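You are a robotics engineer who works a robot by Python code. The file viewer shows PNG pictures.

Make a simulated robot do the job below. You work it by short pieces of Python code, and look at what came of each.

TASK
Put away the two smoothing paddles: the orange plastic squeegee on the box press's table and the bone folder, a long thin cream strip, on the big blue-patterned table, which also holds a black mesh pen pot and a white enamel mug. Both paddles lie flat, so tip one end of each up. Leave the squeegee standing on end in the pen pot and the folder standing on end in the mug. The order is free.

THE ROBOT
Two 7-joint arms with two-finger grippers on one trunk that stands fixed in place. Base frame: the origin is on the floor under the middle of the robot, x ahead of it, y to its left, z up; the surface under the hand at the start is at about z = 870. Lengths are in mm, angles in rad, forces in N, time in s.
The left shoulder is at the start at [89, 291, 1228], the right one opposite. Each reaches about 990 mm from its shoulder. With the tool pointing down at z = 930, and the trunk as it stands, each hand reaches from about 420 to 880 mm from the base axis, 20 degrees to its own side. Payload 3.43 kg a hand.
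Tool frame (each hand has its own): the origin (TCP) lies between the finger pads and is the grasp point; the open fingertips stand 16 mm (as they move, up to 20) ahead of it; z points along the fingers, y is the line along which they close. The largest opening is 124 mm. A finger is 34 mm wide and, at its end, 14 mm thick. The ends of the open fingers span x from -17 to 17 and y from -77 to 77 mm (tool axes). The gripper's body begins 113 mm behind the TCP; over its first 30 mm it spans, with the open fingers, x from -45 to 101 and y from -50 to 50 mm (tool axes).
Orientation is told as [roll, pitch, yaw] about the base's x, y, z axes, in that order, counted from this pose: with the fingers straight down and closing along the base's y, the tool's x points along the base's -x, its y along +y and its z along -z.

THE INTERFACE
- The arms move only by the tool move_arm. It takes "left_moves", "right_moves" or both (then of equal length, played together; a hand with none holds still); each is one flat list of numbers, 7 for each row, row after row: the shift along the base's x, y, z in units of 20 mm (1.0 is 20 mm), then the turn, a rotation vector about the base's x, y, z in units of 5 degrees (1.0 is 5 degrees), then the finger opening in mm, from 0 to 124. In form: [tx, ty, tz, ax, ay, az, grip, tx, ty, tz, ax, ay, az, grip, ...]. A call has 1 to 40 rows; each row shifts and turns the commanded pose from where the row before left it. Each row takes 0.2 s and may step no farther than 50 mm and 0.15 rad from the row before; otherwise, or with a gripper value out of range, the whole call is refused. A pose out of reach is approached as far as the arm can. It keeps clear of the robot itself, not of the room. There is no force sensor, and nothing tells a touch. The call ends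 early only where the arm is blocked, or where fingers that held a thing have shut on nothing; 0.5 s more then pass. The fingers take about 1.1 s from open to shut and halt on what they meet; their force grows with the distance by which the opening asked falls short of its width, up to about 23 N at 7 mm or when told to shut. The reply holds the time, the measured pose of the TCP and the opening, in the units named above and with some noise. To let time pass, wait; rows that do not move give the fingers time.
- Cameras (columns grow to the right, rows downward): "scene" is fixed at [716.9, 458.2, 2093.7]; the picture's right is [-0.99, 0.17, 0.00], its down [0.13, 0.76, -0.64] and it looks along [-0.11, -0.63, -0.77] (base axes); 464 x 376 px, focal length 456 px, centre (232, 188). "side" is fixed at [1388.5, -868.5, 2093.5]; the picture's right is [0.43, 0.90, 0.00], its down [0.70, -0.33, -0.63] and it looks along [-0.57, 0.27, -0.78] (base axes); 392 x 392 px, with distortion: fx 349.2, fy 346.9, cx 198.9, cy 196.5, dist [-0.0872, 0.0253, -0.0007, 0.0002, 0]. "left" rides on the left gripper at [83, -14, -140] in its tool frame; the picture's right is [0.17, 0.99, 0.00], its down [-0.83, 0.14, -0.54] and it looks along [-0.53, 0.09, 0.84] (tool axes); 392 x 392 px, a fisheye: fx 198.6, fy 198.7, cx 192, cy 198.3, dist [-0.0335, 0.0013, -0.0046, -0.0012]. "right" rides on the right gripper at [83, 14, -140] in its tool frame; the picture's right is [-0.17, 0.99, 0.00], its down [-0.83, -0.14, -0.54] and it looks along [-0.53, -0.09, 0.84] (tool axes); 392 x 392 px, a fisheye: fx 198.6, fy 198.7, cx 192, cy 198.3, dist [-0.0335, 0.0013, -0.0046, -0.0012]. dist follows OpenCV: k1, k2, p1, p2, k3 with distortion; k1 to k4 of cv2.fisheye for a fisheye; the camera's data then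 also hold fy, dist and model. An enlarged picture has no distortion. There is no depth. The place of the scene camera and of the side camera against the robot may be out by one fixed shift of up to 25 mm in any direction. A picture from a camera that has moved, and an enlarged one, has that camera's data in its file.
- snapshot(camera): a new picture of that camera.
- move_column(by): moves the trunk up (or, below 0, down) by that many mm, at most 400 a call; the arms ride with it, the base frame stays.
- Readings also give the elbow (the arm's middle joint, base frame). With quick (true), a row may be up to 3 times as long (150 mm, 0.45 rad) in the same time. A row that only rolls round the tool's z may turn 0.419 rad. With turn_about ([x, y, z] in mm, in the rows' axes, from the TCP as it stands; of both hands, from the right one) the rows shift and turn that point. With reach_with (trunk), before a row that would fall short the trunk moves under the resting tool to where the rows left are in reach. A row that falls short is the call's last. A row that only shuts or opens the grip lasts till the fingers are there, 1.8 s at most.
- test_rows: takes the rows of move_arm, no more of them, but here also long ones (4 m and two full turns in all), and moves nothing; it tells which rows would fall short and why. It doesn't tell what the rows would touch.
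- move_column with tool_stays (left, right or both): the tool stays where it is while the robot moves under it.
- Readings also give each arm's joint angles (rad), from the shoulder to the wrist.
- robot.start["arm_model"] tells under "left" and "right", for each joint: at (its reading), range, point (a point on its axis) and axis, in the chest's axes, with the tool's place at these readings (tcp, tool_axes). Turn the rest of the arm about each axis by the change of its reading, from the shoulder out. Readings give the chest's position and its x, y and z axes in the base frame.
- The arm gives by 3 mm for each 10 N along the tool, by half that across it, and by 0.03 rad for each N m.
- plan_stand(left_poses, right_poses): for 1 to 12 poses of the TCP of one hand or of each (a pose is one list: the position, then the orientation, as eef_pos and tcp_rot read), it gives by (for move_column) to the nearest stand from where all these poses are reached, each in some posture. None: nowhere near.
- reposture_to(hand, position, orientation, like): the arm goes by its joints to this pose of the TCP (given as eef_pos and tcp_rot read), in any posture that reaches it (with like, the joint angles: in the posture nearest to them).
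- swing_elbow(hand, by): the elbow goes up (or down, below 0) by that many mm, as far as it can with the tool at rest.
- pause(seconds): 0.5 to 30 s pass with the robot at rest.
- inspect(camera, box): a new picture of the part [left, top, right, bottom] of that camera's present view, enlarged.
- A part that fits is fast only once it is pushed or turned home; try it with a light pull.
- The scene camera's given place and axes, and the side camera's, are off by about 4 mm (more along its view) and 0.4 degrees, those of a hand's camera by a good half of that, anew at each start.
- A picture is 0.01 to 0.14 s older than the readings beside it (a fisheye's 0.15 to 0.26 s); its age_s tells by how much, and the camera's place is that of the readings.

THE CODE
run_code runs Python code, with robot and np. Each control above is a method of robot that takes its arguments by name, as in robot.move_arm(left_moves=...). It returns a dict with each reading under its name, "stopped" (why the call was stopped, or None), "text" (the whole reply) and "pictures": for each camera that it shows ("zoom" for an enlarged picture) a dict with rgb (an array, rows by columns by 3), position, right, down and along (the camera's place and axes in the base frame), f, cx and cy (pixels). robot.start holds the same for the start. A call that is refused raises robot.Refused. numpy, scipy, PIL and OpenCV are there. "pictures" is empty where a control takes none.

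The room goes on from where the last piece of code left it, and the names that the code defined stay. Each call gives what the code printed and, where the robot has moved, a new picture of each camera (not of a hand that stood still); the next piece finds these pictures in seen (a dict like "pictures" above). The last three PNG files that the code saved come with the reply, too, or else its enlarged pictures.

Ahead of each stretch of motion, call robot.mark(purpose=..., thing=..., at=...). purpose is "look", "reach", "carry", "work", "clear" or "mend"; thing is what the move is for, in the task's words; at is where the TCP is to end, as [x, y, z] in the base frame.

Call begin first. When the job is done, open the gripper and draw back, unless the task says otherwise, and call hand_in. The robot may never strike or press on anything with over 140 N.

Request:
begin()

```text
The code runs in /workdir/runs/start0.
time: 0.0
left_eef_pos: [351.5, -48.7, 1090.6]
left_tcp_rot: [0.001, 0.001, -0.001]
left_gripper_width: 123.9
left_joint angles: [2.63, -0.082, -1.422, 1.953, -1.459, 0.503, -2.611]
left_elbow: [421.0, 231.0, 1414.9]
right_eef_pos: [346.0, -479.0, 1119.3]
right_tcp_rot: [0.0, -0.001, -0.001]
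right_gripper_width: 124.0
right_joint angles: [0.679, 2.103, 0.271, 2.323, -1.457, 0.651, 2.403]
right_elbow: [95.4, -614.5, 1429.8]
trunk travel left (down, up): [-383.0, 208.0]
chest position: [71.8, -0.5, 1237.5]
chest axes: [[0.8502, 0.0, -0.5264], [0.0, 1.0, 0.0], [0.5264, 0.0, 0.8502]]
at 0 s; pictures: scene, right, left, side
```

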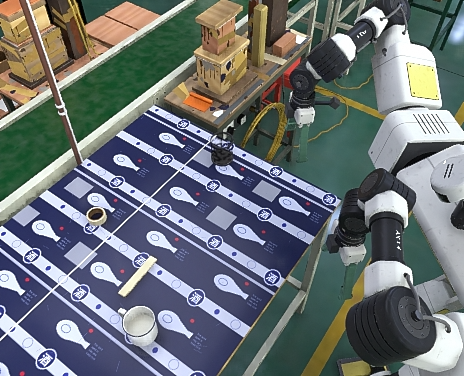

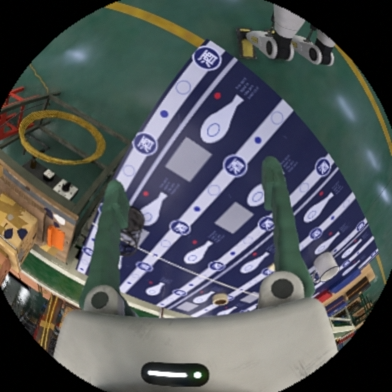

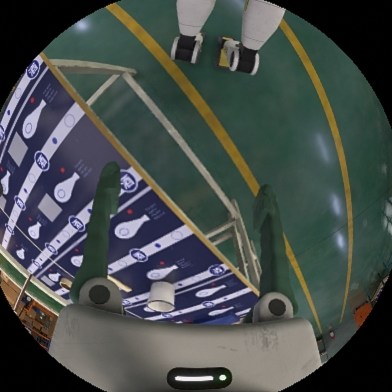

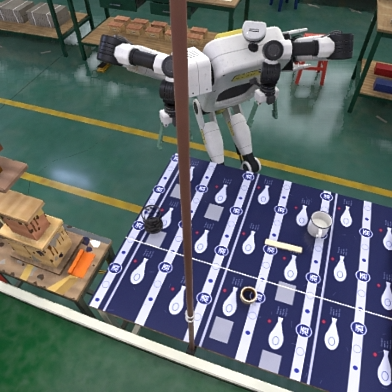

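```python
import json
print(robot.start.keys())
print(robot.start['arm_model'])
for k,v in robot.start['pictures'].items():
    print(k,{a:(b if a!='rgb' else b.shape) for a,b in v.items()})
from PIL import Image
Z={}
def insp(name,cam,box):
    r=robot.inspect(camera=cam,box=box)
    p=r['pictures']['zoom']; Z[name]=p
    Image.fromarray(p['rgb']).save(name+'.png')
    print(name,{a:(b if a!='rgb' else b.shape) for a,b in p.items()})
    return p
insp('sc_sq','scene',[165,70,245,150])
insp('sd_sq','side',[50,225,120,295])
insp('sc_fo','scene',[100,245,180,355])
```

```text
dict_keys(['stopped', 'text', 'time', 'left_eef_pos', 'left_tcp_rot', 'left_gripper_width', 'left_joint angles', 'left_elbow', 'right_eef_pos', 'right_tcp_rot', 'right_gripper_width', 'right_joint angles', 'right_elbow', 'trunk travel left (down, up)', 'chest position', 'chest axes', 'pictures', 'arm_model'])
{'left': {'at': [2.63091, -0.08168, -1.42297, 1.95302, -1.45997, 0.50231, -2.61119], 'range': [[-1.15192, 2.96706], [-0.40143, 2.56563], [-2.56563, 2.56563], [0.03491, 2.51327], [-1.46608, 1.46608], [-2.00713, 2.00713], [-3.00197, 3.00197]], 'point': [[20.0, 216.0, 0.0], [20.0, 291.0, 0.0], [76.2, 281.5, 100.4], [202.1, 227.9, 334.6], [121.8, -29.4, 271.8], [187.2, -49.0, 229.5], [216.1, -49.0, 182.7]], 'axis': [[0.0, -1.0, 0.0], [-0.8724, 0.0, 0.4888], [-0.4872, 0.0816, -0.8695], [0.857, -0.1467, -0.494], [-0.3894, 0.4434, -0.8073], [0.4302, 0.8626, 0.2663], [-0.5264, 0.0001, 0.8502]], 'slides': [False, False, False, False, False, False, False], 'tcp': [316.1, -49.0, 21.2], 'tool_axes': [[-0.8502, 0.0001, -0.5264], [0.0001, 1.0, 0.0], [0.5264, -0.0001, -0.8502]]}, 'right': {'at': [0.67963, 2.10382, 0.27088, 2.32338, -1.45665, 0.65066, 2.40314], 'range': [[-1.15192, 2.96706], [-0.40143, 2.56563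], [-2.56563, 2.56563], [0.03491, 2.51327], [-1.46608, 1.46608], [-2.00713, 2.00713], [-3.00197, 3.00197]], 'point': [[20.0, -216.1, 0.0], [20.0, -291.0, 0.0], [-16.9, -390.4, 45.6], [-83.5, -618.0, 177.3], [103.7, -446.1, 287.0], [167.9, -478.9, 251.7], [196.9, -478.9, 205.0]], 'axis': [[0.0, -1.0, 0.0], [-0.7778, 0.0, -0.6285], [-0.3194, -0.8613, 0.3953], [-0.7297, 0.4896, 0.4773], [0.1801, -0.5358, 0.8249], [0.5723, 0.7392, 0.3551], [0.5275, -0.0003, -0.8495]], 'slides': [False, False, False, False, False, False, False], 'tcp': [297.1, -478.9, 43.6], 'tool_axes': [[-0.8495, 0.0005, -0.5275], [0.0006, 1.0, 0.0], [0.5275, -0.0003, -0.8495]]}}
scene {'position': array([ 716.9,  458.2, 2093.7]), 'right': array([-0.9862,  0.1653,  0.    ]), 'down': array([ 0.1271,  0.7585, -0.6391]), 'along': array([-0.1056, -0.6303, -0.7691]), 'f': 456.4, 'cx': 232.0, 'cy': 188.0, 'age_s': 0.044, 'rgb': (376, 464, 3)}
right {'position': array([ 263.9, -465.4, 1258.4]), 'right': array([ 0.1655,  0.9862, -0.0016]), 'down': array([ 0.8295, -0.1383,  0.5411]), 'along': array([ 0.5335, -0.0909, -0.8409]), 'f': 198.6, 'cx': 192.0, 'cy': 198.3, 'fy': 198.7, 'dist': array([-0.0335,  0.0013, -0.0046, -0.0012]), 'model': 'fisheye', 'age_s': 0.208, 'rgb': (392, 392, 3)}
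left {'position': array([ 268.1,  -63. , 1229.5]), 'right': array([-0.1648,  0.9863, -0.0016]), 'down': array([0.8309, 0.1397, 0.5386]), 'along': array([ 0.5315,  0.0875, -0.8426]), 'f': 198.6, 'cx': 192.0, 'cy': 198.3, 'fy': 198.7, 'dist': array([-0.0335,  0.0013, -0.0046, -0.0012]), 'model': 'fisheye', 'age_s': 0.178, 'rgb': (392, 392, 3)}
side {'position': array([1388.5, -868.5, 2093.5]), 'right': array([0.4287, 0.9035, 0.    ]), 'down': array([ 0.7006, -0.3324, -0.6314]), 'along': array([-0.5705,  0.2707, -0.7754]), 'f': 349.2, 'cx': 198.9, 'cy': 196.5, 'fy': 346.9, 'dist': array([-0.0872,  0.0253, -0.0007,  0.0002,  0.    ]), 'model': 'radial', 'age_s': 0.032, 'rgb': (392, 392, 3)}
sc_sq {'position': array([ 716.9,  458.2, 2093.7]), 'right': array([-0.9862,  0.1653,  0.    ]), 'down': array([ 0.1271,  0.7585, -0.6391]), 'along': array([-0.1056, -0.6303, -0.7691]), 'f': 2145.0, 'cx': 358.9, 'cy': 554.6, 'age_s': 0.044, 'rgb': (376, 464, 3)}
sd_sq {'position': array([1388.5, -868.5, 2093.5]), 'right': array([0.4287, 0.9035, 0.    ]), 'down': array([ 0.7006, -0.3324, -0.6314]), 'along': array([-0.5705,  0.2707, -0.7754]), 'f': 1873.5, 'cx': 817.2, 'cy': -153.8, 'age_s': 0.032, 'rgb': (392, 392, 3)}
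sc_fo {'position': array([ 716.9,  458.2, 2093.7]), 'right': array([-0.9862,  0.1653,  0.    ]), 'down': array([ 0.1271,  0.7585, -0.6391]), 'along': array([-0.1056, -0.6303, -0.7691]), 'f': 1560.0, 'cx': 546.5, 'cy': -194.8, 'age_s': 0.044, 'rgb': (376, 464, 3)}
at 0 s; pictures: sc_sq.png, sd_sq.png, sc_fo.png
```

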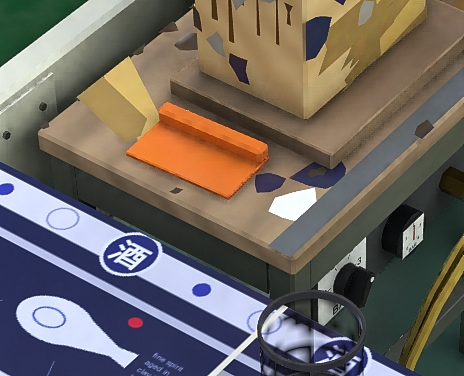

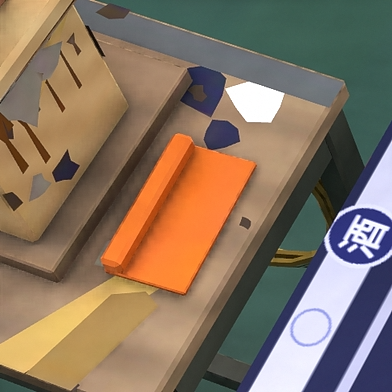

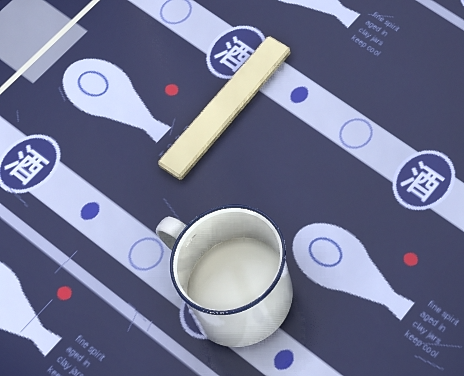

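```python
insp('sd_fo','side',[258,200,338,280])
insp('sc_pot','scene',[195,125,250,180])
insp('sd_pot','side',[125,190,180,245])
```

```text
sd_fo {'position': array([1388.5, -868.5, 2093.5]), 'right': array([0.4287, 0.9035, 0.    ]), 'down': array([ 0.7006, -0.3324, -0.6314]), 'along': array([-0.5705,  0.2707, -0.7754]), 'f': 1659.9, 'cx': -281.8, 'cy': -16.1, 'age_s': 0.032, 'rgb': (392, 392, 3)}
sc_pot {'position': array([ 716.9,  458.2, 2093.7]), 'right': array([-0.9862,  0.1653,  0.    ]), 'down': array([ 0.1271,  0.7585, -0.6391]), 'along': array([-0.1056, -0.6303, -0.7691]), 'f': 3120.1, 'cx': 296.9, 'cy': 430.7, 'age_s': 0.044, 'rgb': (376, 464, 3)}
sd_pot {'position': array([1388.5, -868.5, 2093.5]), 'right': array([0.4287, 0.9035, 0.    ]), 'down': array([ 0.7006, -0.3324, -0.6314]), 'along': array([-0.5705,  0.2707, -0.7754]), 'f': 2460.3, 'cx': 524.4, 'cy': 46.1, 'age_s': 0.032, 'rgb': (392, 392, 3)}
at 0 s; pictures: sd_fo.png, sc_pot.png, sd_pot.png
```

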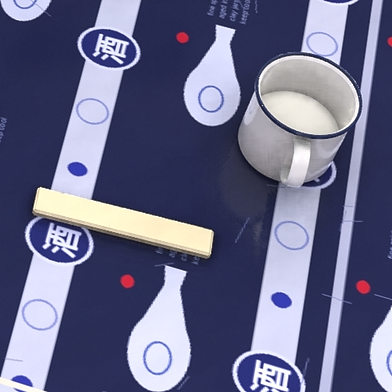

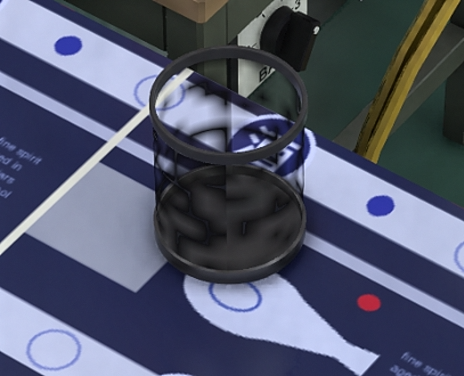

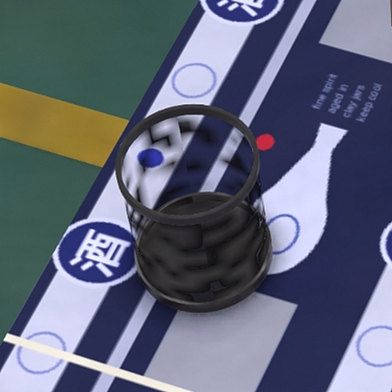

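```python
insp('sc_w','scene',[140,0,350,190])
insp('sd_w','side',[0,150,190,340])
insp('r_w','right',[0,170,170,340])
```

```text
sc_w {'position': array([ 716.9,  458.2, 2093.7]), 'right': array([-0.9862,  0.1653,  0.    ]), 'down': array([ 0.1271,  0.7585, -0.6391]), 'along': array([-0.1056, -0.6303, -0.7691]), 'f': 903.2, 'cx': 206.3, 'cy': 372.0, 'age_s': 0.044, 'rgb': (376, 464, 3)}
sd_w {'position': array([1388.5, -868.5, 2093.5]), 'right': array([0.4287, 0.9035, 0.    ]), 'down': array([ 0.7006, -0.3324, -0.6314]), 'along': array([-0.5705,  0.2707, -0.7754]), 'f': 688.7, 'cx': 409.1, 'cy': 94.7, 'age_s': 0.032, 'rgb': (392, 392, 3)}
r_w {'position': array([ 263.9, -465.4, 1258.4]), 'right': array([ 0.1655,  0.9862, -0.0016]), 'down': array([ 0.8295, -0.1383,  0.5411]), 'along': array([ 0.5335, -0.0909, -0.8409]), 'f': 164.7, 'cx': 353.0, 'cy': 38.6, 'age_s': 0.208, 'rgb': (392, 392, 3)}
at 0 s; pictures: sc_w.png, sd_w.png, r_w.png
```

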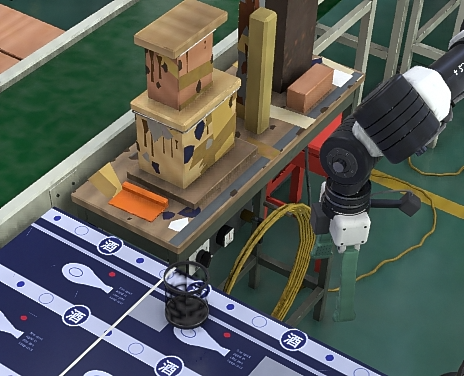

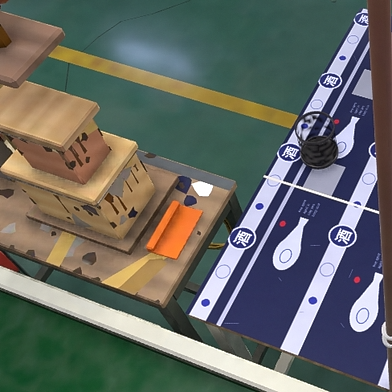

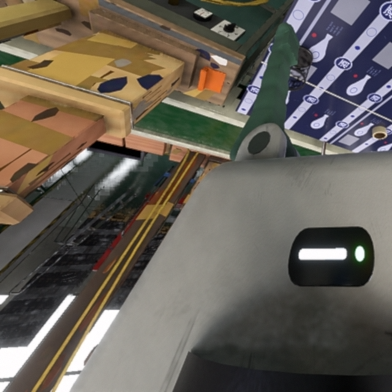

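```python
import cv2
from scipy.spatial.transform import Rotation as Rot
from scipy.optimize import least_squares
np.set_printoptions(precision=1,suppress=True,linewidth=160)
def Rc(p): return np.array([p['right'],p['down'],p['along']],float)
def Kc(p): return np.array([[p['f'],0,p['cx']],[0,p.get('fy',p['f']),p['cy']],[0,0,1.]])
def ray(p,uv):
    uv=np.array(uv,float).reshape(1,1,2)
    m=p.get('model')
    if m=='fisheye': n=cv2.fisheye.undistortPoints(uv,Kc(p),np.array(p['dist'],float)).ravel()
    elif m=='radial': n=cv2.undistortPoints(uv,Kc(p),np.array(p['dist'],float)).ravel()
    else: n=np.array([(uv[0,0,0]-p['cx'])/p['f'],(uv[0,0,1]-p['cy'])/p.get('fy',p['f'])])
    d=Rc(p).T@np.array([n[0],n[1],1.]); return np.array(p['position'],float),d/np.linalg.norm(d)
def proj(p,X):
    X=np.array(X,float).reshape(-1,3)
    c=(X-np.array(p['position']))@Rc(p).T
    m=p.get('model')
    if m=='fisheye':
        r=np.hypot(c[:,0],c[:,1]); th=np.arctan2(r,c[:,2]); k=p['dist']
        td=th*(1+k[0]*th**2+k[1]*th**4+k[2]*th**6+k[3]*th**8)
        s=td/np.maximum(r,1e-9)
        return np.stack([p['f']*c[:,0]*s+p['cx'],p['fy']*c[:,1]*s+p['cy']],1)
    if m=='radial':
        return cv2.projectPoints(c,np.zeros(3),np.zeros(3),Kc(p),np.array(p['dist'],float))[0].reshape(-1,2)
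    return np.stack([p['f']*c[:,0]/c[:,2]+p['cx'],p.get('fy',p['f'])*c[:,1]/c[:,2]+p['cy']],1)
def tri(*obs):
    A=np.zeros((3,3));b=np.zeros(3);rs=[]
    for p,uv in obs:
        o,d=ray(p,uv);M=np.eye(3)-np.outer(d,d);A+=M;b+=M@o;rs.append((o,M))
    X=np.linalg.solve(A,b)
    return X,[round(float(np.linalg.norm(M@(X-o))),1) for o,M in rs]
def onz(p,uv,z):
    o,d=ray(p,uv);return o+d*(z-o[2])/d[2]
S0=robot.start['pictures']
print('squeegee')
for a,b in [((126,153),(187,293)),((229,197),(256,163)),((164,102),(103,259)),((268,147),(178,134))]:
    print(tri((Z['sc_sq'],a),(Z['sd_sq'],b)))
print('small spot',tri((Z['sc_sq'],(177,190)),(Z['sd_sq'],(245,223))))
print('table corner',tri((Z['sc_sq'],(293,262)),(Z['sd_sq'],(345,81))))
print('plinth',tri((Z['sc_sq'],(331,156)),(Z['sd_sq'],(188,67))),tri((Z['sc_sq'],(171,80)),(Z['sd_sq'],(53,273))))
print('folder')
for a,b in [((269,37),(38,188)),((290,49),(33,210)),((159,163),(213,231)),((181,176),(209,254))]:
    print(tri((Z['sc_fo'],a),(Z['sd_fo'],b)))
for a,b in [((290,49),(38,188)),((269,37),(33,210)),((181,176),(213,231)),((159,163),(209,254))]:
    print(tri((Z['sc_fo'],a),(Z['sd_fo'],b)))
print('dots')
print(tri((Z['sc_fo'],(171.5,90)),(Z['sd_fo'],(127,281.5))))
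print(tri((Z['sc_fo'],(299,94)),(Z['sd_fo'],(77,169))))
print(tri((Z['sc_fo'],(410.5,259)),(Z['sd_fo'],(182,37.5))))
print(tri((Z['sc_fo'],(89.5,210.5)),(Z['sd_fo'],(281.5,300))))
print(tri((Z['sc_fo'],(64.5,293.5)),(Z['sd_fo'],(363,287))))
print('pot dot',tri((Z['sc_pot'],(369,302.5)),(Z['sd_pot'],(266,142.5))))
print('mug',tri((Z['sc_fo'],(229,260)),(Z['sd_fo'],(308,96))))
print('pot',tri((Z['sc_pot'],(229,103)),(Z['sd_pot'],(188,163))))
```

```text
squeegee
(array([  674.4, -1014.9,   884. ]), [1.1, 1.1])
(array([ 593.2, -945. ,  882.4]), [1.4, 1.4])
(array([  634.7, -1059.2,   900.4]), [2.1, 2.1])
(array([ 553. , -989.7,  894.8]), [1.3, 1.3])
small spot (array([ 635.7, -964.9,  879.3]), [1.3, 1.3])
table corner (array([ 548.9, -865.5,  874.5]), [2.8, 2.8])
plinth (array([ 500.6, -968.9,  895.8]), [2.3, 2.3]) (array([  625.8, -1094.3,   895.2]), [0.9, 0.9])
folder
(array([ 833.4, -301.2,  900.6]), [7.0, 7.0])
(array([ 825.9, -303.1,  865.2]), [1.1, 1.1])
(array([ 930.5, -193. ,  901.1]), [6.7, 6.7])
(array([ 925.9, -192.7,  865.6]), [1.6, 1.6])
(array([ 821. , -294.3,  882.9]), [2.8, 2.8])
(array([ 838.4, -309.9,  883.3]), [3.2, 3.2])
(array([ 919.5, -185. ,  883.7]), [2.2, 2.2])
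(array([ 937. , -200.7,  883.5]), [3.1, 3.1])
dots
(array([ 926.8, -273.6,  876.9]), [3.0, 3.0])
(array([ 816.5, -250.8,  877.3]), [2.8, 2.8])
(array([736.5, -83.8, 876.4]), [2.8, 2.8])
(array([ 995.5, -169.5,  877.8]), [3.1, 3.1])
(array([1014.1, -100.7,  876.7]), [3.1, 3.1])
pot dot (array([ 496.5, -620.5,  877. ]), [1.8, 1.8])
mug (array([872.8, -72.5, 951.1]), [2.4, 2.4])
pot (array([ 559.6, -684.9,  970.6]), [1.6, 1.6])
at 0 s; pictures: none, as the robot has not moved
```

```python
insp('r_a','right',[150,50,280,180])
insp('r_b','right',[110,170,250,310])
insp('l_a','left',[100,200,220,320])
```

```text
r_a {'position': array([ 263.9, -465.4, 1258.4]), 'right': array([ 0.2,  1. , -0. ]), 'down': array([ 0.8, -0.1,  0.5]), 'along': array([ 0.5, -0.1, -0.8]), 'f': 401.5, 'cx': 124.0, 'cy': 429.2, 'age_s': 0.208, 'rgb': (392, 392, 3)}
r_b {'position': array([ 263.9, -465.4, 1258.4]), 'right': array([ 0.2,  1. , -0. ]), 'down': array([ 0.8, -0.1,  0.5]), 'along': array([ 0.5, -0.1, -0.8]), 'f': 459.1, 'cx': 233.4, 'cy': 72.1, 'age_s': 0.208, 'rgb': (392, 392, 3)}
l_a {'position': array([ 268.1,  -63. , 1229.5]), 'right': array([-0.2,  1. , -0. ]), 'down': array([0.8, 0.1, 0.5]), 'along': array([ 0.5,  0.1, -0.8]), 'f': 497.8, 'cx': 304.4, 'cy': -4.5, 'age_s': 0.178, 'rgb': (392, 392, 3)}
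at 0 s; pictures: r_a.png, r_b.png, l_a.png
```

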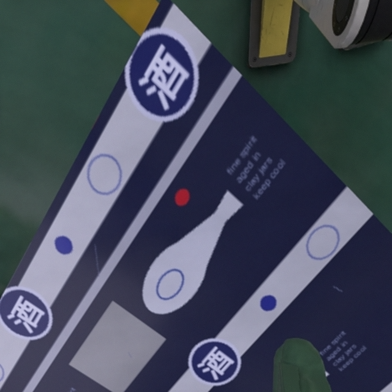

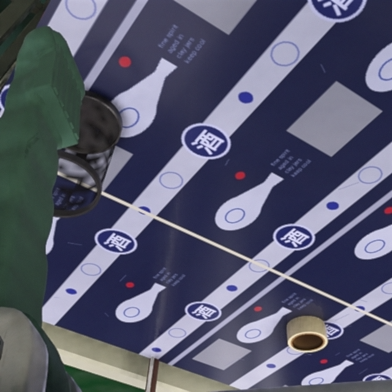

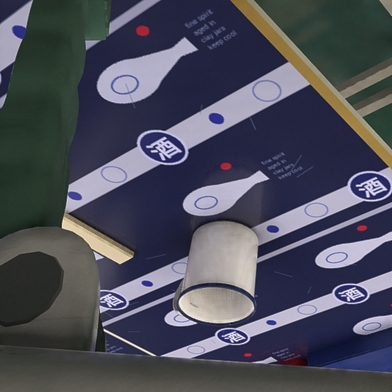

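```python
np.set_printoptions(precision=2,suppress=True,linewidth=160)
for n,pts in [('r_a',[(182,197),(64,245),(268,303)]),('r_b',[(124.5,62),(245.5,98),(239.5,175.5),(332.5,205.5),(130,285),(258,309)]),('l_a',[(142.5,31),(216,118.5),(225.5,166.5),(273,229),(363,228),(148,284),(75,196)])]:
    for uv in pts:
        X=onz(Z[n],uv,870); print(n,uv,X, proj(S0['scene'],X),proj(S0['side'],X))
insp('sc_t1','scene',[200,140,340,260])
insp('sd_t1','side',[150,145,270,265])
insp('sc_t2','scene',[130,190,280,340])
```

```text
r_a (182, 197) [ 290.04 -421.13  870.  ] [[313.66 206.03]] [[185.18 166.71]]
r_a (64, 245) [ 309.63 -527.76  870.  ] [[299.84 183.01]] [[166.33 176.29]]
r_a (268, 303) [ 391.43 -347.8   870.  ] [[289.76 227.79]] [[207.95 175.77]]
r_b (124.5, 62) [ 480.78 -612.02  870.  ] [[247.56 171.39]] [[163.15 208.07]]
r_b (245.5, 98) [ 544.1  -500.25  870.  ] [[235.5  197.67]] [[192.22 209.77]]
r_b (239.5, 175.5) [ 654.17 -524.25  870.  ] [[202.72 196.42]] [[198.   230.57]]
r_b (332.5, 205.5) [ 723.98 -418.96  870.  ] [[185.55 223.96]] [[228.07 234.13]]
r_b (130, 285) [ 844.18 -713.84  870.  ] [[144.56 163.15]] [[173.95 286.46]]
r_b (258, 309) [ 934.82 -541.05  870.  ] [[119.94 203.28]] [[226.02 288.39]]
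l_a (142.5, 31) [ 556.33 -162.89  870.  ] [[250.83 286.26]] [[259.47 186.84]]
l_a (216, 118.5) [656.41 -89.93 870.  ] [[221.08 314.58]] [[284.72 196.66]]
l_a (225.5, 166.5) [729.17 -74.4  870.  ] [[196.17 323.84]] [[296.84 206.91]]
l_a (273, 229) [835.9   -7.65 870.  ] [[159.42 353.74]] [[323.66 219.2 ]]
l_a (363, 228) [815.45 100.48 870.  ] [[170.29 394.55]] [[339.93 207.35]]
l_a (148, 284) [ 990.44 -158.93  870.  ] [[101.6  310.32]] [[317.46 260.99]]
l_a (75, 196) [ 810.06 -241.76  870.  ] [[162.97 275.45]] [[275.24 234.35]]
sc_t1 {'position': array([ 716.9,  458.2, 2093.7]), 'right': array([-0.99,  0.17,  0.  ]), 'down': array([ 0.13,  0.76, -0.64]), 'along': array([-0.11, -0.63, -0.77]), 'f': 1430.0, 'cx': 112.9, 'cy': 150.4, 'age_s': 0.044, 'rgb': (376, 464, 3)}
sd_t1 {'position': array([1388.5, -868.5, 2093.5]), 'right': array([0.43, 0.9 , 0.  ]), 'down': array([ 0.7 , -0.33, -0.63]), 'along': array([-0.57,  0.27, -0.78]), 'f': 1126.3, 'cx': 159.8, 'cy': 167.9, 'age_s': 0.032, 'rgb': (392, 392, 3)}
sc_t2 {'position': array([ 716.9,  458.2, 2093.7]), 'right': array([-0.99,  0.17,  0.  ]), 'down': array([ 0.13,  0.76, -0.64]), 'along': array([-0.11, -0.63, -0.77]), 'f': 1144.0, 'cx': 299.7, 'cy': -5.0, 'age_s': 0.044, 'rgb': (376, 464, 3)}
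at 0 s; pictures: sc_t1.png, sd_t1.png, sc_t2.png
```

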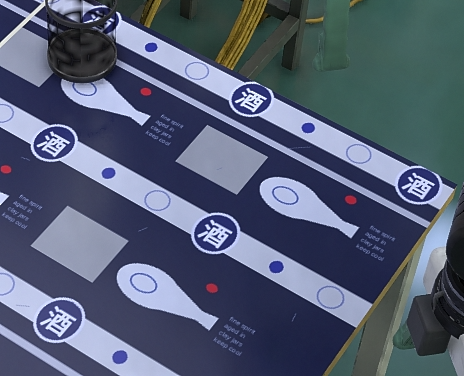

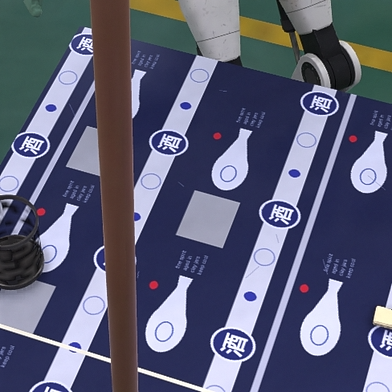

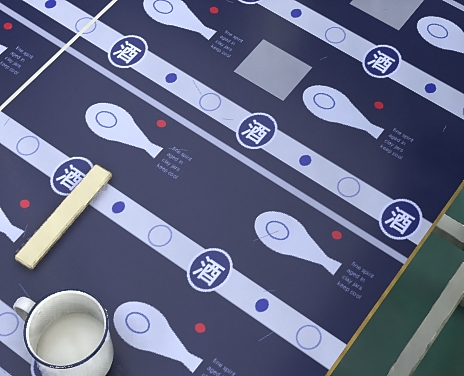

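```python
def camof(n): return {'sc':'scene','sd':'side','r':'right','l':'left'}[n.split('_')[0]]
def refine(p,uv,col,r=14):
    im=p['rgb'].astype(float);u,v=int(round(uv[0])),int(round(uv[1]))
    x0,y0=max(u-r,0),max(v-r,0);w=im[y0:v+r+1,x0:u+r+1]
    s=(w[...,0]-w[...,2]) if col=='r' else -(w[...,0]+w[...,1])
    c=s[v-y0-1:v-y0+2,u-x0-1:u-x0+2].mean()
    bg=np.median(s) if col=='r' else np.percentile(s,20)
    m=(s>(c+bg)/2).astype(np.uint8)
    n,lab=cv2.connectedComponents(m);l=lab[v-y0,u-x0]
    ys,xs=np.nonzero(lab==l);q=np.array([xs.mean()+x0,ys.mean()+y0])
    return q if np.linalg.norm(q-uv)<2.5 else np.array(uv,float)
PT=[('r',{'r_a':(182,197),'sc_t1':(350.5,200)}),
('b',{'r_a':(64,245),'sc_t1':(308,128),'sd_t1':(50,110)}),
('b',{'r_a':(268,303),'sc_t1':(277,267),'sd_t1':(186,106)}),
('r',{'r_b':(124.5,62),'sc_pot':(369,302.5),'sd_pot':(266,142.5)}),
('b',{'r_b':(245.5,98),'sc_t1':(109,173.5)}),
('r',{'r_b':(239.5,175.5),'sd_t1':(153.5,285),'sc_t2':(214,10)}),
('b',{'r_b':(332.5,205.5),'sd_t1':(249,296.5),'sc_t2':(171,78)}),
('r',{'l_a':(142.5,31),'sd_t1':(353,139),'sc_t2':(337,235.5)}),
('b',{'l_a':(216,118.5),'sc_t2':(262,305.5)}),
('r',{'l_a':(225.5,166.5),'sc_fo':(410.5,259),'sd_fo':(182,37.5)}),
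('b',{'l_a':(273,229),'sc_fo':(284.5,359)}),
('b',{'l_a':(148,284),'sc_fo':(89.5,210.5),'sd_fo':(281.5,300)}),
('b',{'l_a':(75,196),'sc_fo':(299,94),'sd_fo':(77,169)}),
('r',{'sc_t1':(211.5,288.5),'sd_t1':(217,136)}),
('r',{'sc_fo':(171.5,90),'sd_fo':(127,281.5)}),
('r',{'sc_fo':(64.5,293.5),'sd_fo':(363,287)}),
('r',{'sc_t2':(161.5,123.5),'sd_t1':(304,288.5)}),
]
OBS=[]
for i,(c,d) in enumerate(PT):
    for n,uv in d.items(): OBS.append((i,n,refine(Z[n],uv,c)))
CAMS=['scene','side','right','left']
def corr(p,dp,dr,shift=np.zeros(3)):
    # dp, dr in camera axes
    q=dict(p);R=Rc(p)
    q['position']=np.array(p['position'])+R.T@dp+shift
    R2=Rot.from_rotvec(dr).as_matrix()@R
    q['right'],q['down'],q['along']=R2
    return q
def unpack(x):
    C={c:(x[6*i:6*i+3],x[6*i+3:6*i+6]) for i,c in enumerate(CAMS)}
    return C,x[24:27],x[27],x[28:].reshape(-1,2)
def res(x):
    C,s,h,P=unpack(x);r=[]
    cache={}
    for i,n,uv in OBS:
        c=camof(n)
        if n not in cache: cache[n]=corr(Z[n],*C[c],s if c in('scene','side') else np.zeros(3))
        sig=0.12*Z[n]['f']/S0[c]['f']+0.2
        r+=list((proj(cache[n],[*P[i],h])[0]-uv-0.5)/sig)
    for c in CAMS:
        k=1 if c in('scene','side') else 0.6
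        r+=list(C[c][0]/(3*k))+list(C[c][1]/np.radians(0.3*k))
    r+=list(s/12)+[(h-870)/3]
    return np.array(r)
P0=np.array([onz(Z[list(d)[0]],list(d.values())[0],872)[:2] for c,d in PT])
x0=np.r_[np.zeros(27),870,P0.ravel()]
sol=least_squares(res,x0,x_scale='jac')
C,sh,h,P=unpack(sol.x)
print(sol.cost,sh,h)
for c in CAMS: print(c,C[c][0],np.degrees(C[c][1]))
print(np.abs(sol.fun[:2*len(OBS)]).max())
cov=np.linalg.inv(sol.jac.T@sol.jac);print(np.sqrt(np.diag(cov))[24:36])
print(P)
def cal(p,c): 
    q=corr(p,*C[c],sh if c in('scene','side') else np.zeros(3)); q['cx']=q['cx']-0.5;q['cy']=q['cy']-0.5; return q
def Zc(n): return cal(Z[n],camof(n))
```

```text
11.523619100044446 [-3.97  8.02  1.19] 871.138714515938
scene [ 0.54 -0.14  0.39] [ 0.07 -0.38  0.15]
side [ 0.84 -0.19 -0.21] [-0.07  0.08 -0.16]
right [-0.58  1.43  1.17] [0.   0.06 0.08]
left [ 0.96 -1.37 -0.61] [ 0.01 -0.03 -0.21]
2.927599362533229
[4.92 3.42 5.06 1.78 1.5  1.64 1.53 1.77 1.52 1.63 1.72 1.95]
[[ 291.8  -422.56]
 [ 311.46 -529.42]
 [ 392.54 -349.37]
 [ 481.8  -612.49]
 [ 544.32 -501.06]
 [ 654.82 -524.66]
 [ 723.9  -420.35]
 [ 552.79 -161.43]
 [ 653.01  -88.89]
 [ 725.14  -73.51]
 [ 832.82   -7.86]
 [ 984.73 -159.71]
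 [ 805.07 -240.5 ]
 [ 464.28 -333.91]
 [ 915.68 -264.19]
 [1004.11  -91.14]
 [ 743.02 -351.94]]
at 0 s; pictures: none, as the robot has not moved
```

```python
def big(name,box=None,s=3,out=None,p=None,pts=None):
    p=p or Z[name];im=Image.fromarray(p['rgb'])
    if box: im=im.crop(box)
    im=im.resize((im.width*s,im.height*s),Image.BICUBIC);im.save((out or name+'_big')+'.png')
def insq(name,cam,box):
    r=robot.inspect(camera=cam,box=box);Z[name]=r['pictures']['zoom'];return Z[name]
insq('sc_sq2','scene',[178,85,218,118]);big('sc_sq2',s=2)
insq('sd_sq2','side',[62,244,100,282]);big('sd_sq2',s=2)
insq('r_sq2','right',[35,215,80,260]);big('r_sq2',s=2)
```

```text
at 0 s; pictures: sc_sq2_big.png, sd_sq2_big.png, r_sq2_big.png
```

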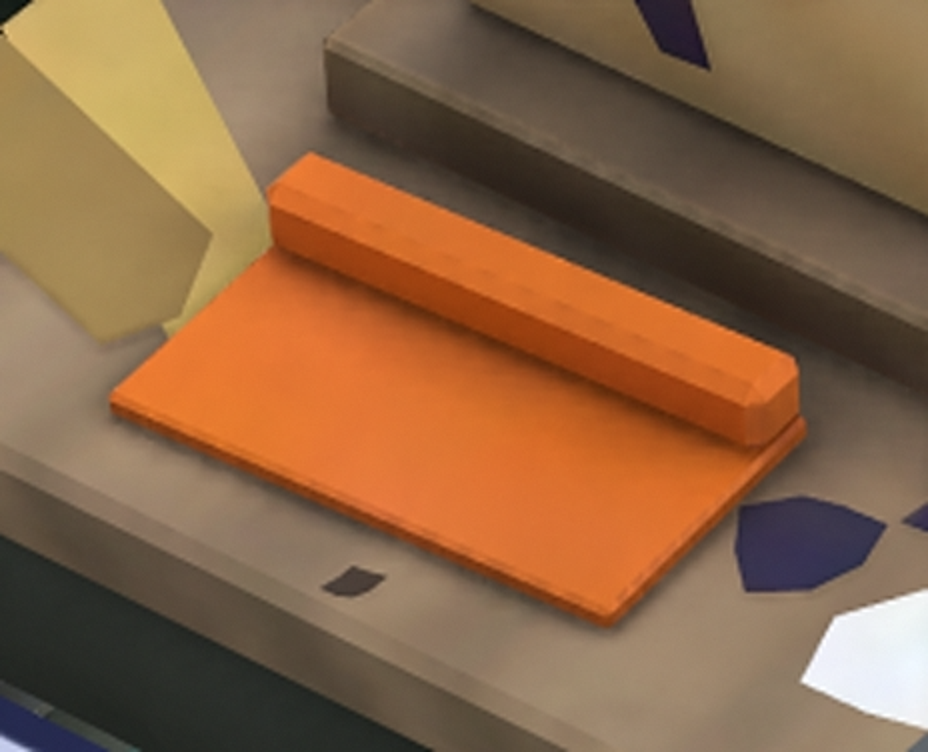

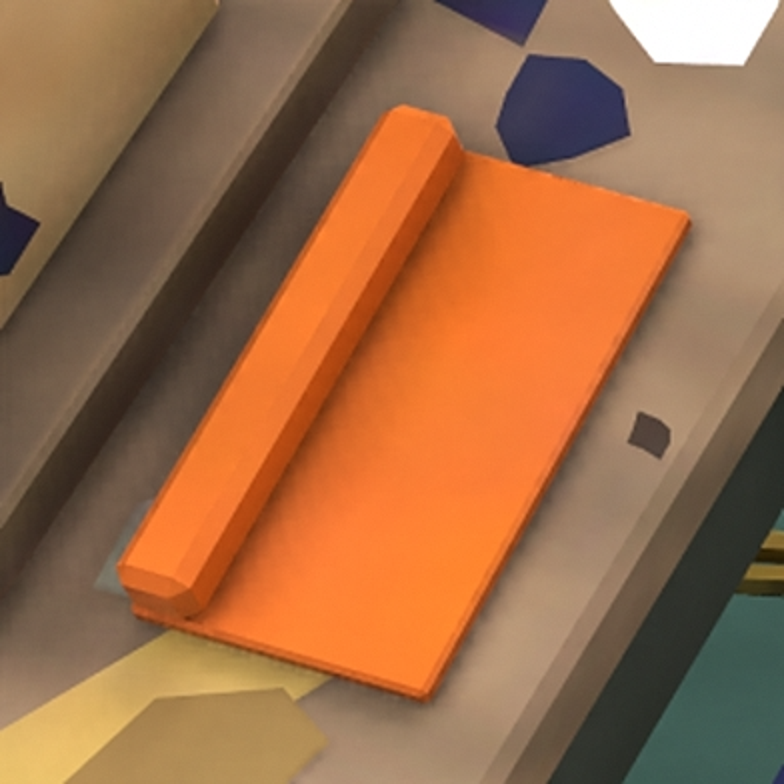

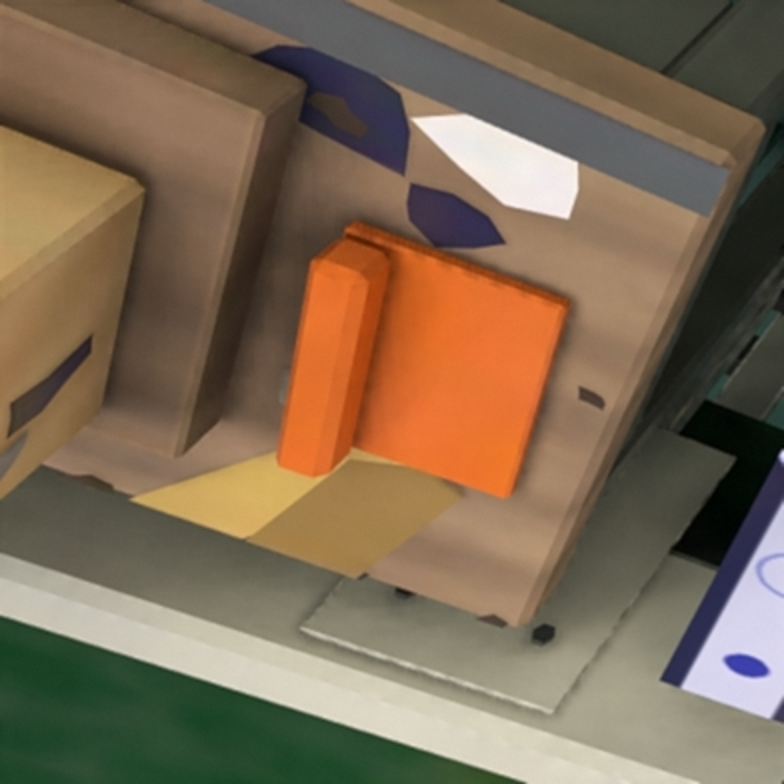

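```python
def h2(uv,s=2): return ((uv[0]+.5)/s-.5,(uv[1]+.5)/s-.5)
def T(**k): 
    X,e=tri(*[(Zc(n),h2(uv)) for n,uv in k.items()]); return X,e
SQ={}
SQ['blade_far']=T(sc_sq2=(111,399),sd_sq2=(429,692),r_sq2=(510,497))
SQ['blade_near']=T(sc_sq2=(611,613),sd_sq2=(689,213),r_sq2=(569,306))
SQ['bar_near_back']=T(sc_sq2=(794,358),sd_sq2=(394,106),r_sq2=(315,263))
SQ['bar_far_back']=T(sc_sq2=(311,153),sd_sq2=(121,567),r_sq2=(280,467))
SQ['bar_near_front']=T(sc_sq2=(755,386),sd_sq2=(438,118),r_sq2=(354,273))
SQ['spot']=T(sc_sq2=(354,582),sd_sq2=(650,435),r_sq2=(591,397))
SQ['blue']=T(sc_sq2=(886,526),sd_sq2=(528,55),r_sq2=(410,183))
SQ['white']=T(sc_sq2=(802,682),sd_sq2=(744,65),r_sq2=(569,218))
SQ['plinth_far']=T(sc_sq2=(326,45),r_sq2=(178,456))
SQ['plate_near_back']=T(sc_sq2=(805,422),r_sq2=(346,231))
for k,v in SQ.items(): print(k,v)
insq('sc_fo2','scene',[112,250,164,300]);big('sc_fo2',s=2)
insq('sd_fo2','side',[260,224,308,272]);big('sd_fo2',s=2)
insq('l_fo2','left',[110,260,185,335]);big('l_fo2',s=2)
```

```text
blade_far (array([  658.5 , -1010.65,   874.12]), [1.1, 0.4, 1.3])
blade_near (array([ 577.58, -938.39,  874.04]), [1.3, 0.6, 1.9])
bar_near_back (array([ 537.49, -985.11,  888.44]), [1.2, 0.4, 1.3])
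bar_far_back (array([  616.68, -1055.47,   889.33]), [0.9, 0.8, 1.5])
bar_near_front (array([ 544.46, -978.  ,  888.06]), [2.3, 1.0, 2.1])
spot (array([ 620.59, -958.84,  870.29]), [1.0, 0.4, 1.1])
blue (array([ 525.09, -959.11,  870.59]), [0.6, 0.6, 0.8])
white (array([ 546.05, -919.87,  870.43]), [0.8, 0.3, 1.0])
plinth_far (array([  610.42, -1091.43,   885.02]), [1.1, 1.1])
plate_near_back (array([ 536.46, -984.83,  874.64]), [0.4, 0.4])
at 0 s; pictures: sc_fo2_big.png, sd_fo2_big.png, l_fo2_big.png
```

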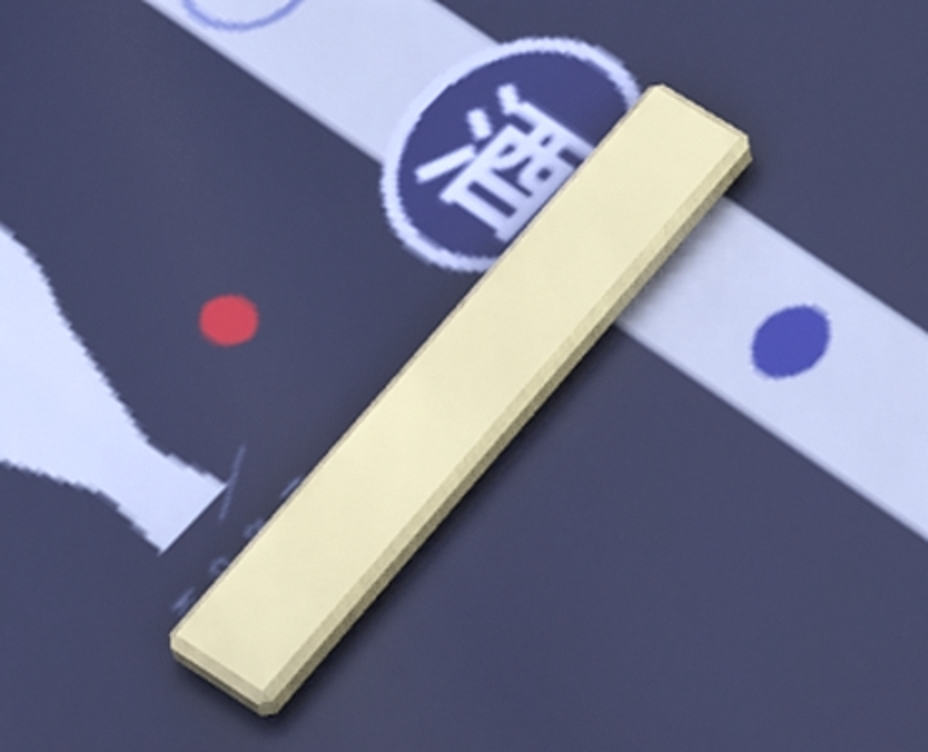

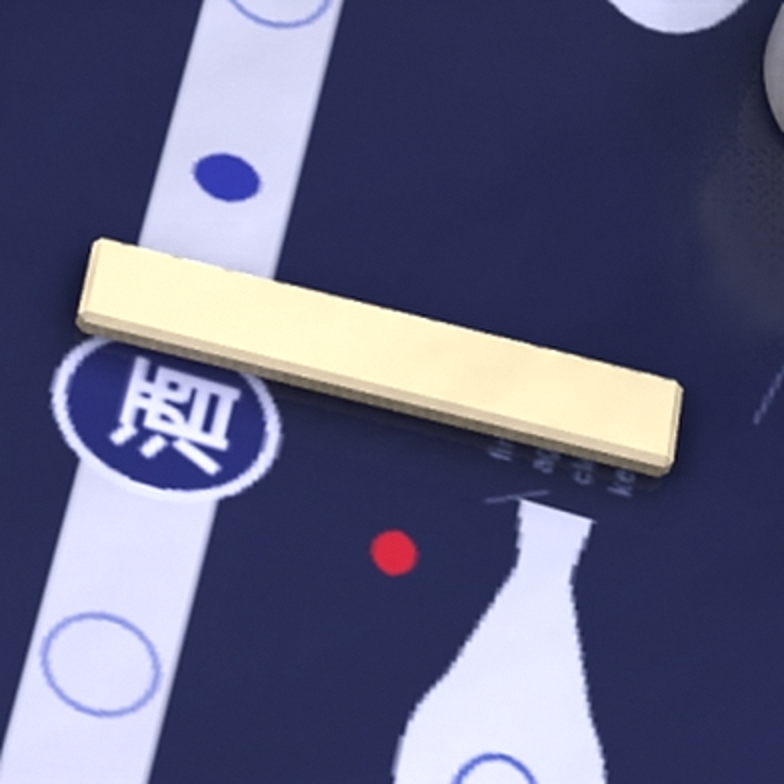

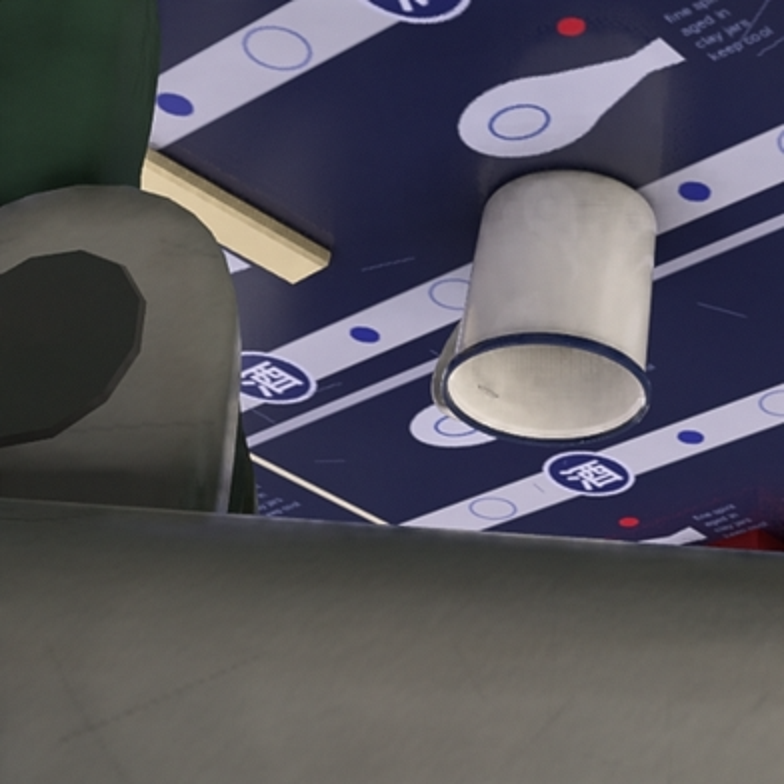

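```python
FO={}
FO['a_near']=T(sc_fo2=(741,138),sd_fo2=(104,240))
FO['a_far']=T(sc_fo2=(660,88),sd_fo2=(88,311))
FO['b_near']=T(sc_fo2=(263,692),sd_fo2=(675,381))
FO['b_far']=T(sc_fo2=(177,634),sd_fo2=(664,455))
for k,v in FO.items(): print(k,v)
print('dots',T(sc_fo2=(229,320),sd_fo2=(394,553)),T(sc_fo2=(791,341),sd_fo2=(227,177),l_fo2=(175,104)))
insq('sc_mug','scene',[112,300,168,352]);big('sc_mug',s=2)
insq('sd_mug','side',[302,206,338,242]);big('sd_mug',s=2)
```

```text
a_near (array([ 811.07, -283.9 ,  879.72]), [0.2, 0.2])
a_far (array([ 826.83, -298.74,  879.03]), [0.4, 0.4])
b_near (array([ 908.78, -176.63,  879.54]), [0.3, 0.3])
b_far (array([ 924.94, -191.72,  879.34]), [0.2, 0.2])
dots (array([ 915.51, -264.08,  870.97]), [0.0, 0.0]) (array([ 804.69, -240.58,  871.25]), [0.1, 0.1, 0.1])
at 0 s; pictures: sc_mug_big.png, sd_mug_big.png
```

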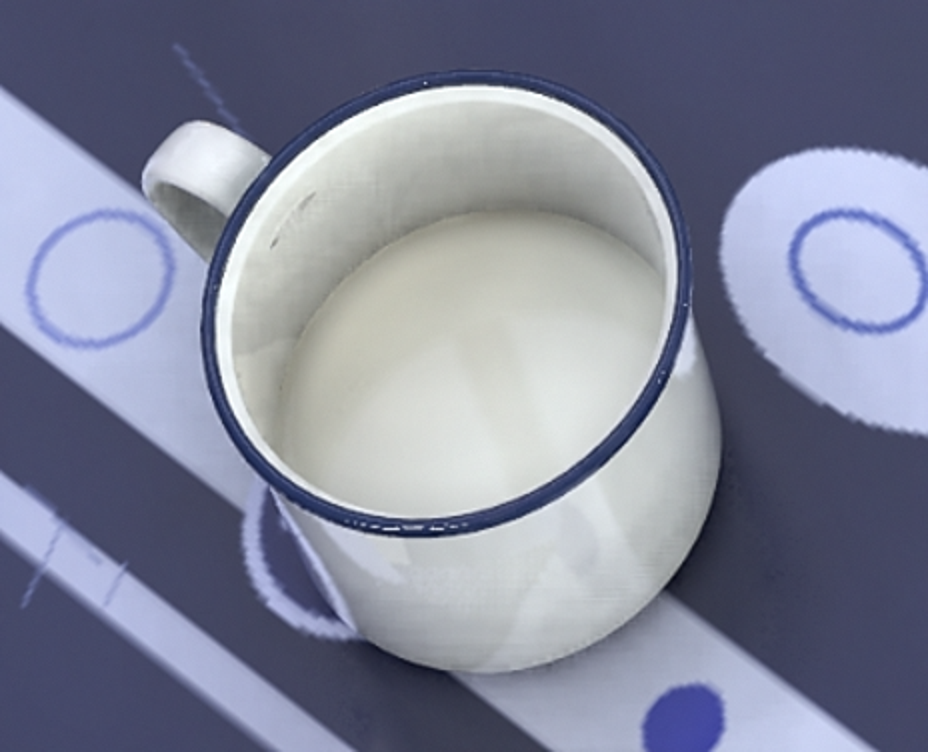

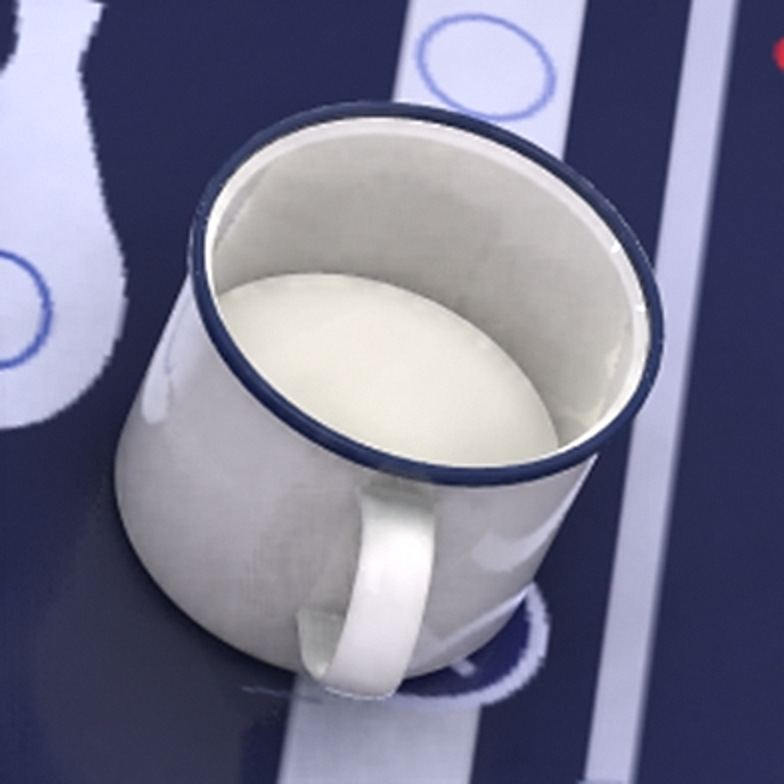

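```python
insq('sc_pot2','scene',[200,128,244,170]);big('sc_pot2',s=2)
insq('sd_pot2','side',[134,200,172,238]);big('sd_pot2',s=2)
insq('r_pot2','right',[110,195,170,255]);big('r_pot2',s=2)
```

```text
at 0 s; pictures: sc_pot2_big.png, sd_pot2_big.png, r_pot2_big.png
```

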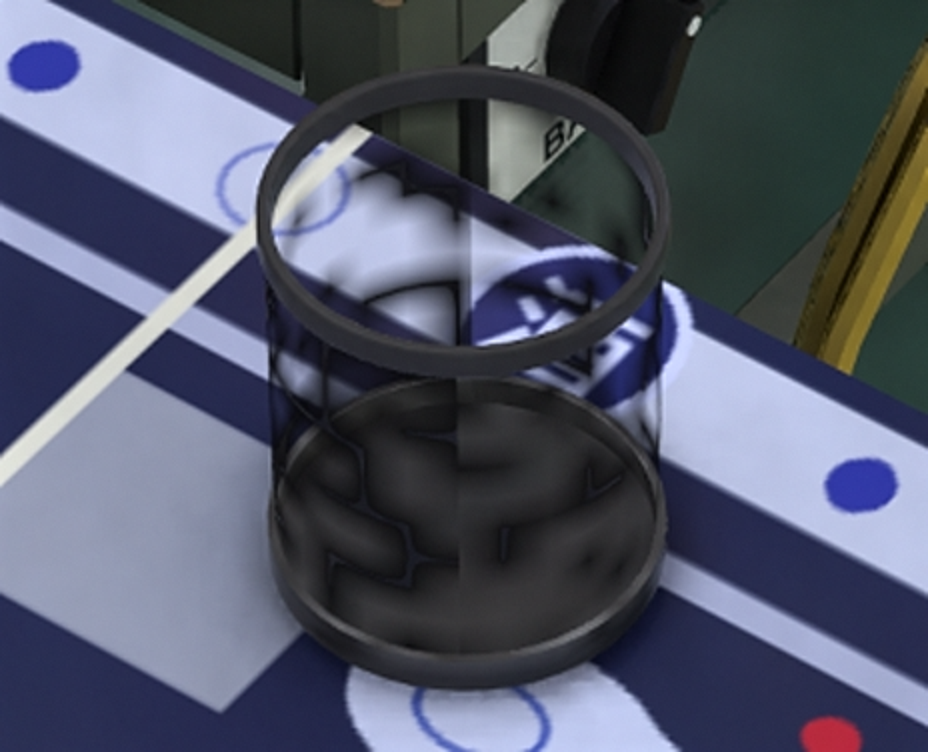

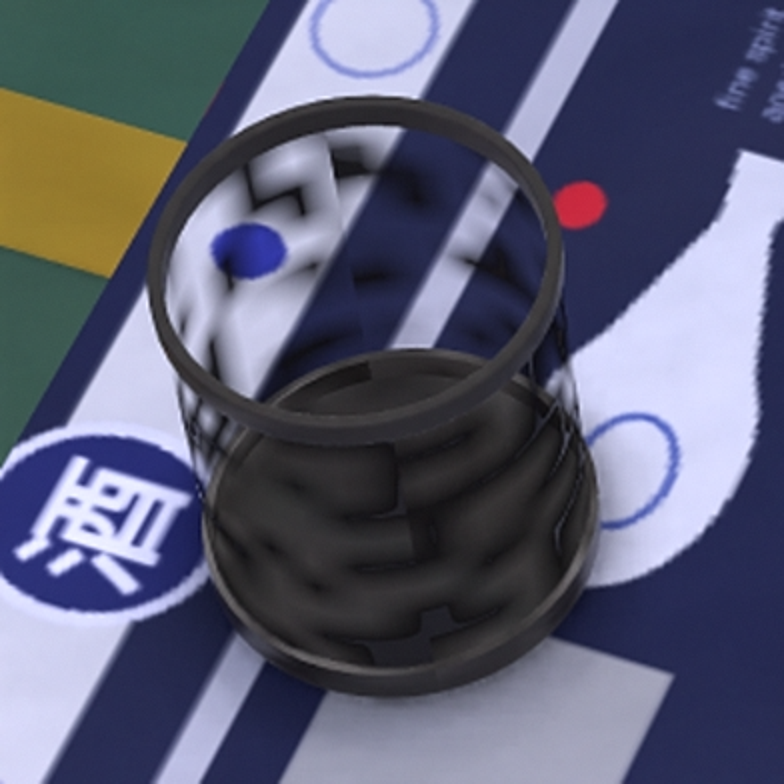

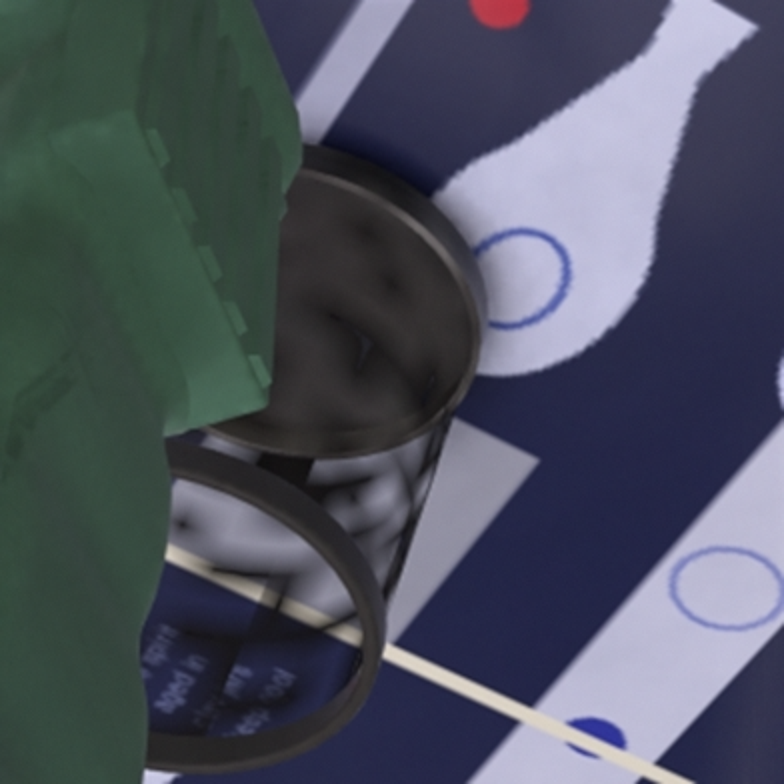

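```python
def fitcirc(obs,x0,fix=None):
    def f(x):
        r=[]
        for n,pts in obs.items():
            p=Zc(n) if isinstance(n,str) else n
            for uv in pts:
                X=onz(p,h2(uv),x[2]);r.append(np.hypot(*(X[:2]-x[:2]))-x[3])
        return r
    s=least_squares(f,x0);return s.x,np.abs(s.fun).max()
print('mug rim mid',fitcirc({'sc_mug':[(470,77),(686,270),(420,527),(209,320),(268,178),(620,132),(630,428),(262,467)],'sd_mug':[(370,108),(655,335),(490,476),(198,250),(540,157),(300,420),(600,440),(250,148)],'l_fo2':[(545,338),(442,385),(650,398),(550,440)]},[860,-65,945,42]))
print('mug floor',fitcirc({'sc_mug':[(500,210),(600,228),(655,268),(400,240),(320,310),(283,390)],'sd_mug':[(225,290),(320,273),(420,290),(500,340),(550,410)]},[860,-65,880,38]))
print('pot rim',fitcirc({'sc_pot2':[(465,82),(264,215),(662,215),(465,361),(325,122),(605,122),(325,318),(605,318)],'sd_pot2':[(370,110),(157,280),(556,255),(345,430),(225,157),(500,155),(490,380),(215,392)]},[545,-675,965,40]))
print('pot base ring top',fitcirc({'sc_pot2':[(465,378),(272,515),(662,515),(465,655)],'sd_pot2':[(410,351),(205,520),(596,505),(390,672)],'r_pot2':[(310,172),(420,235),(478,340),(420,430),(320,456)]},[545,-675,880,40]))
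insq('sc_pr','scene',[170,0,290,120]);big('sc_pr',s=2)
insq('sd_pr','side',[0,170,120,290]);big('sd_pr',s=2)
```

```text
mug rim mid (array([862.45, -62.82, 948.64,  42.9 ]), np.float64(1.0571272217606165))
mug floor (array([862.27, -62.41, 899.4 ,  39.42]), np.float64(0.902427647279815))
pot rim (array([ 545.88, -676.82,  964.94,   39.07]), np.float64(0.6598961085894572))
pot base ring top (array([ 545.68, -676.72,  880.72,   39.78]), np.float64(0.8998198788214751))
at 0 s; pictures: sc_pr_big.png, sd_pr_big.png
```

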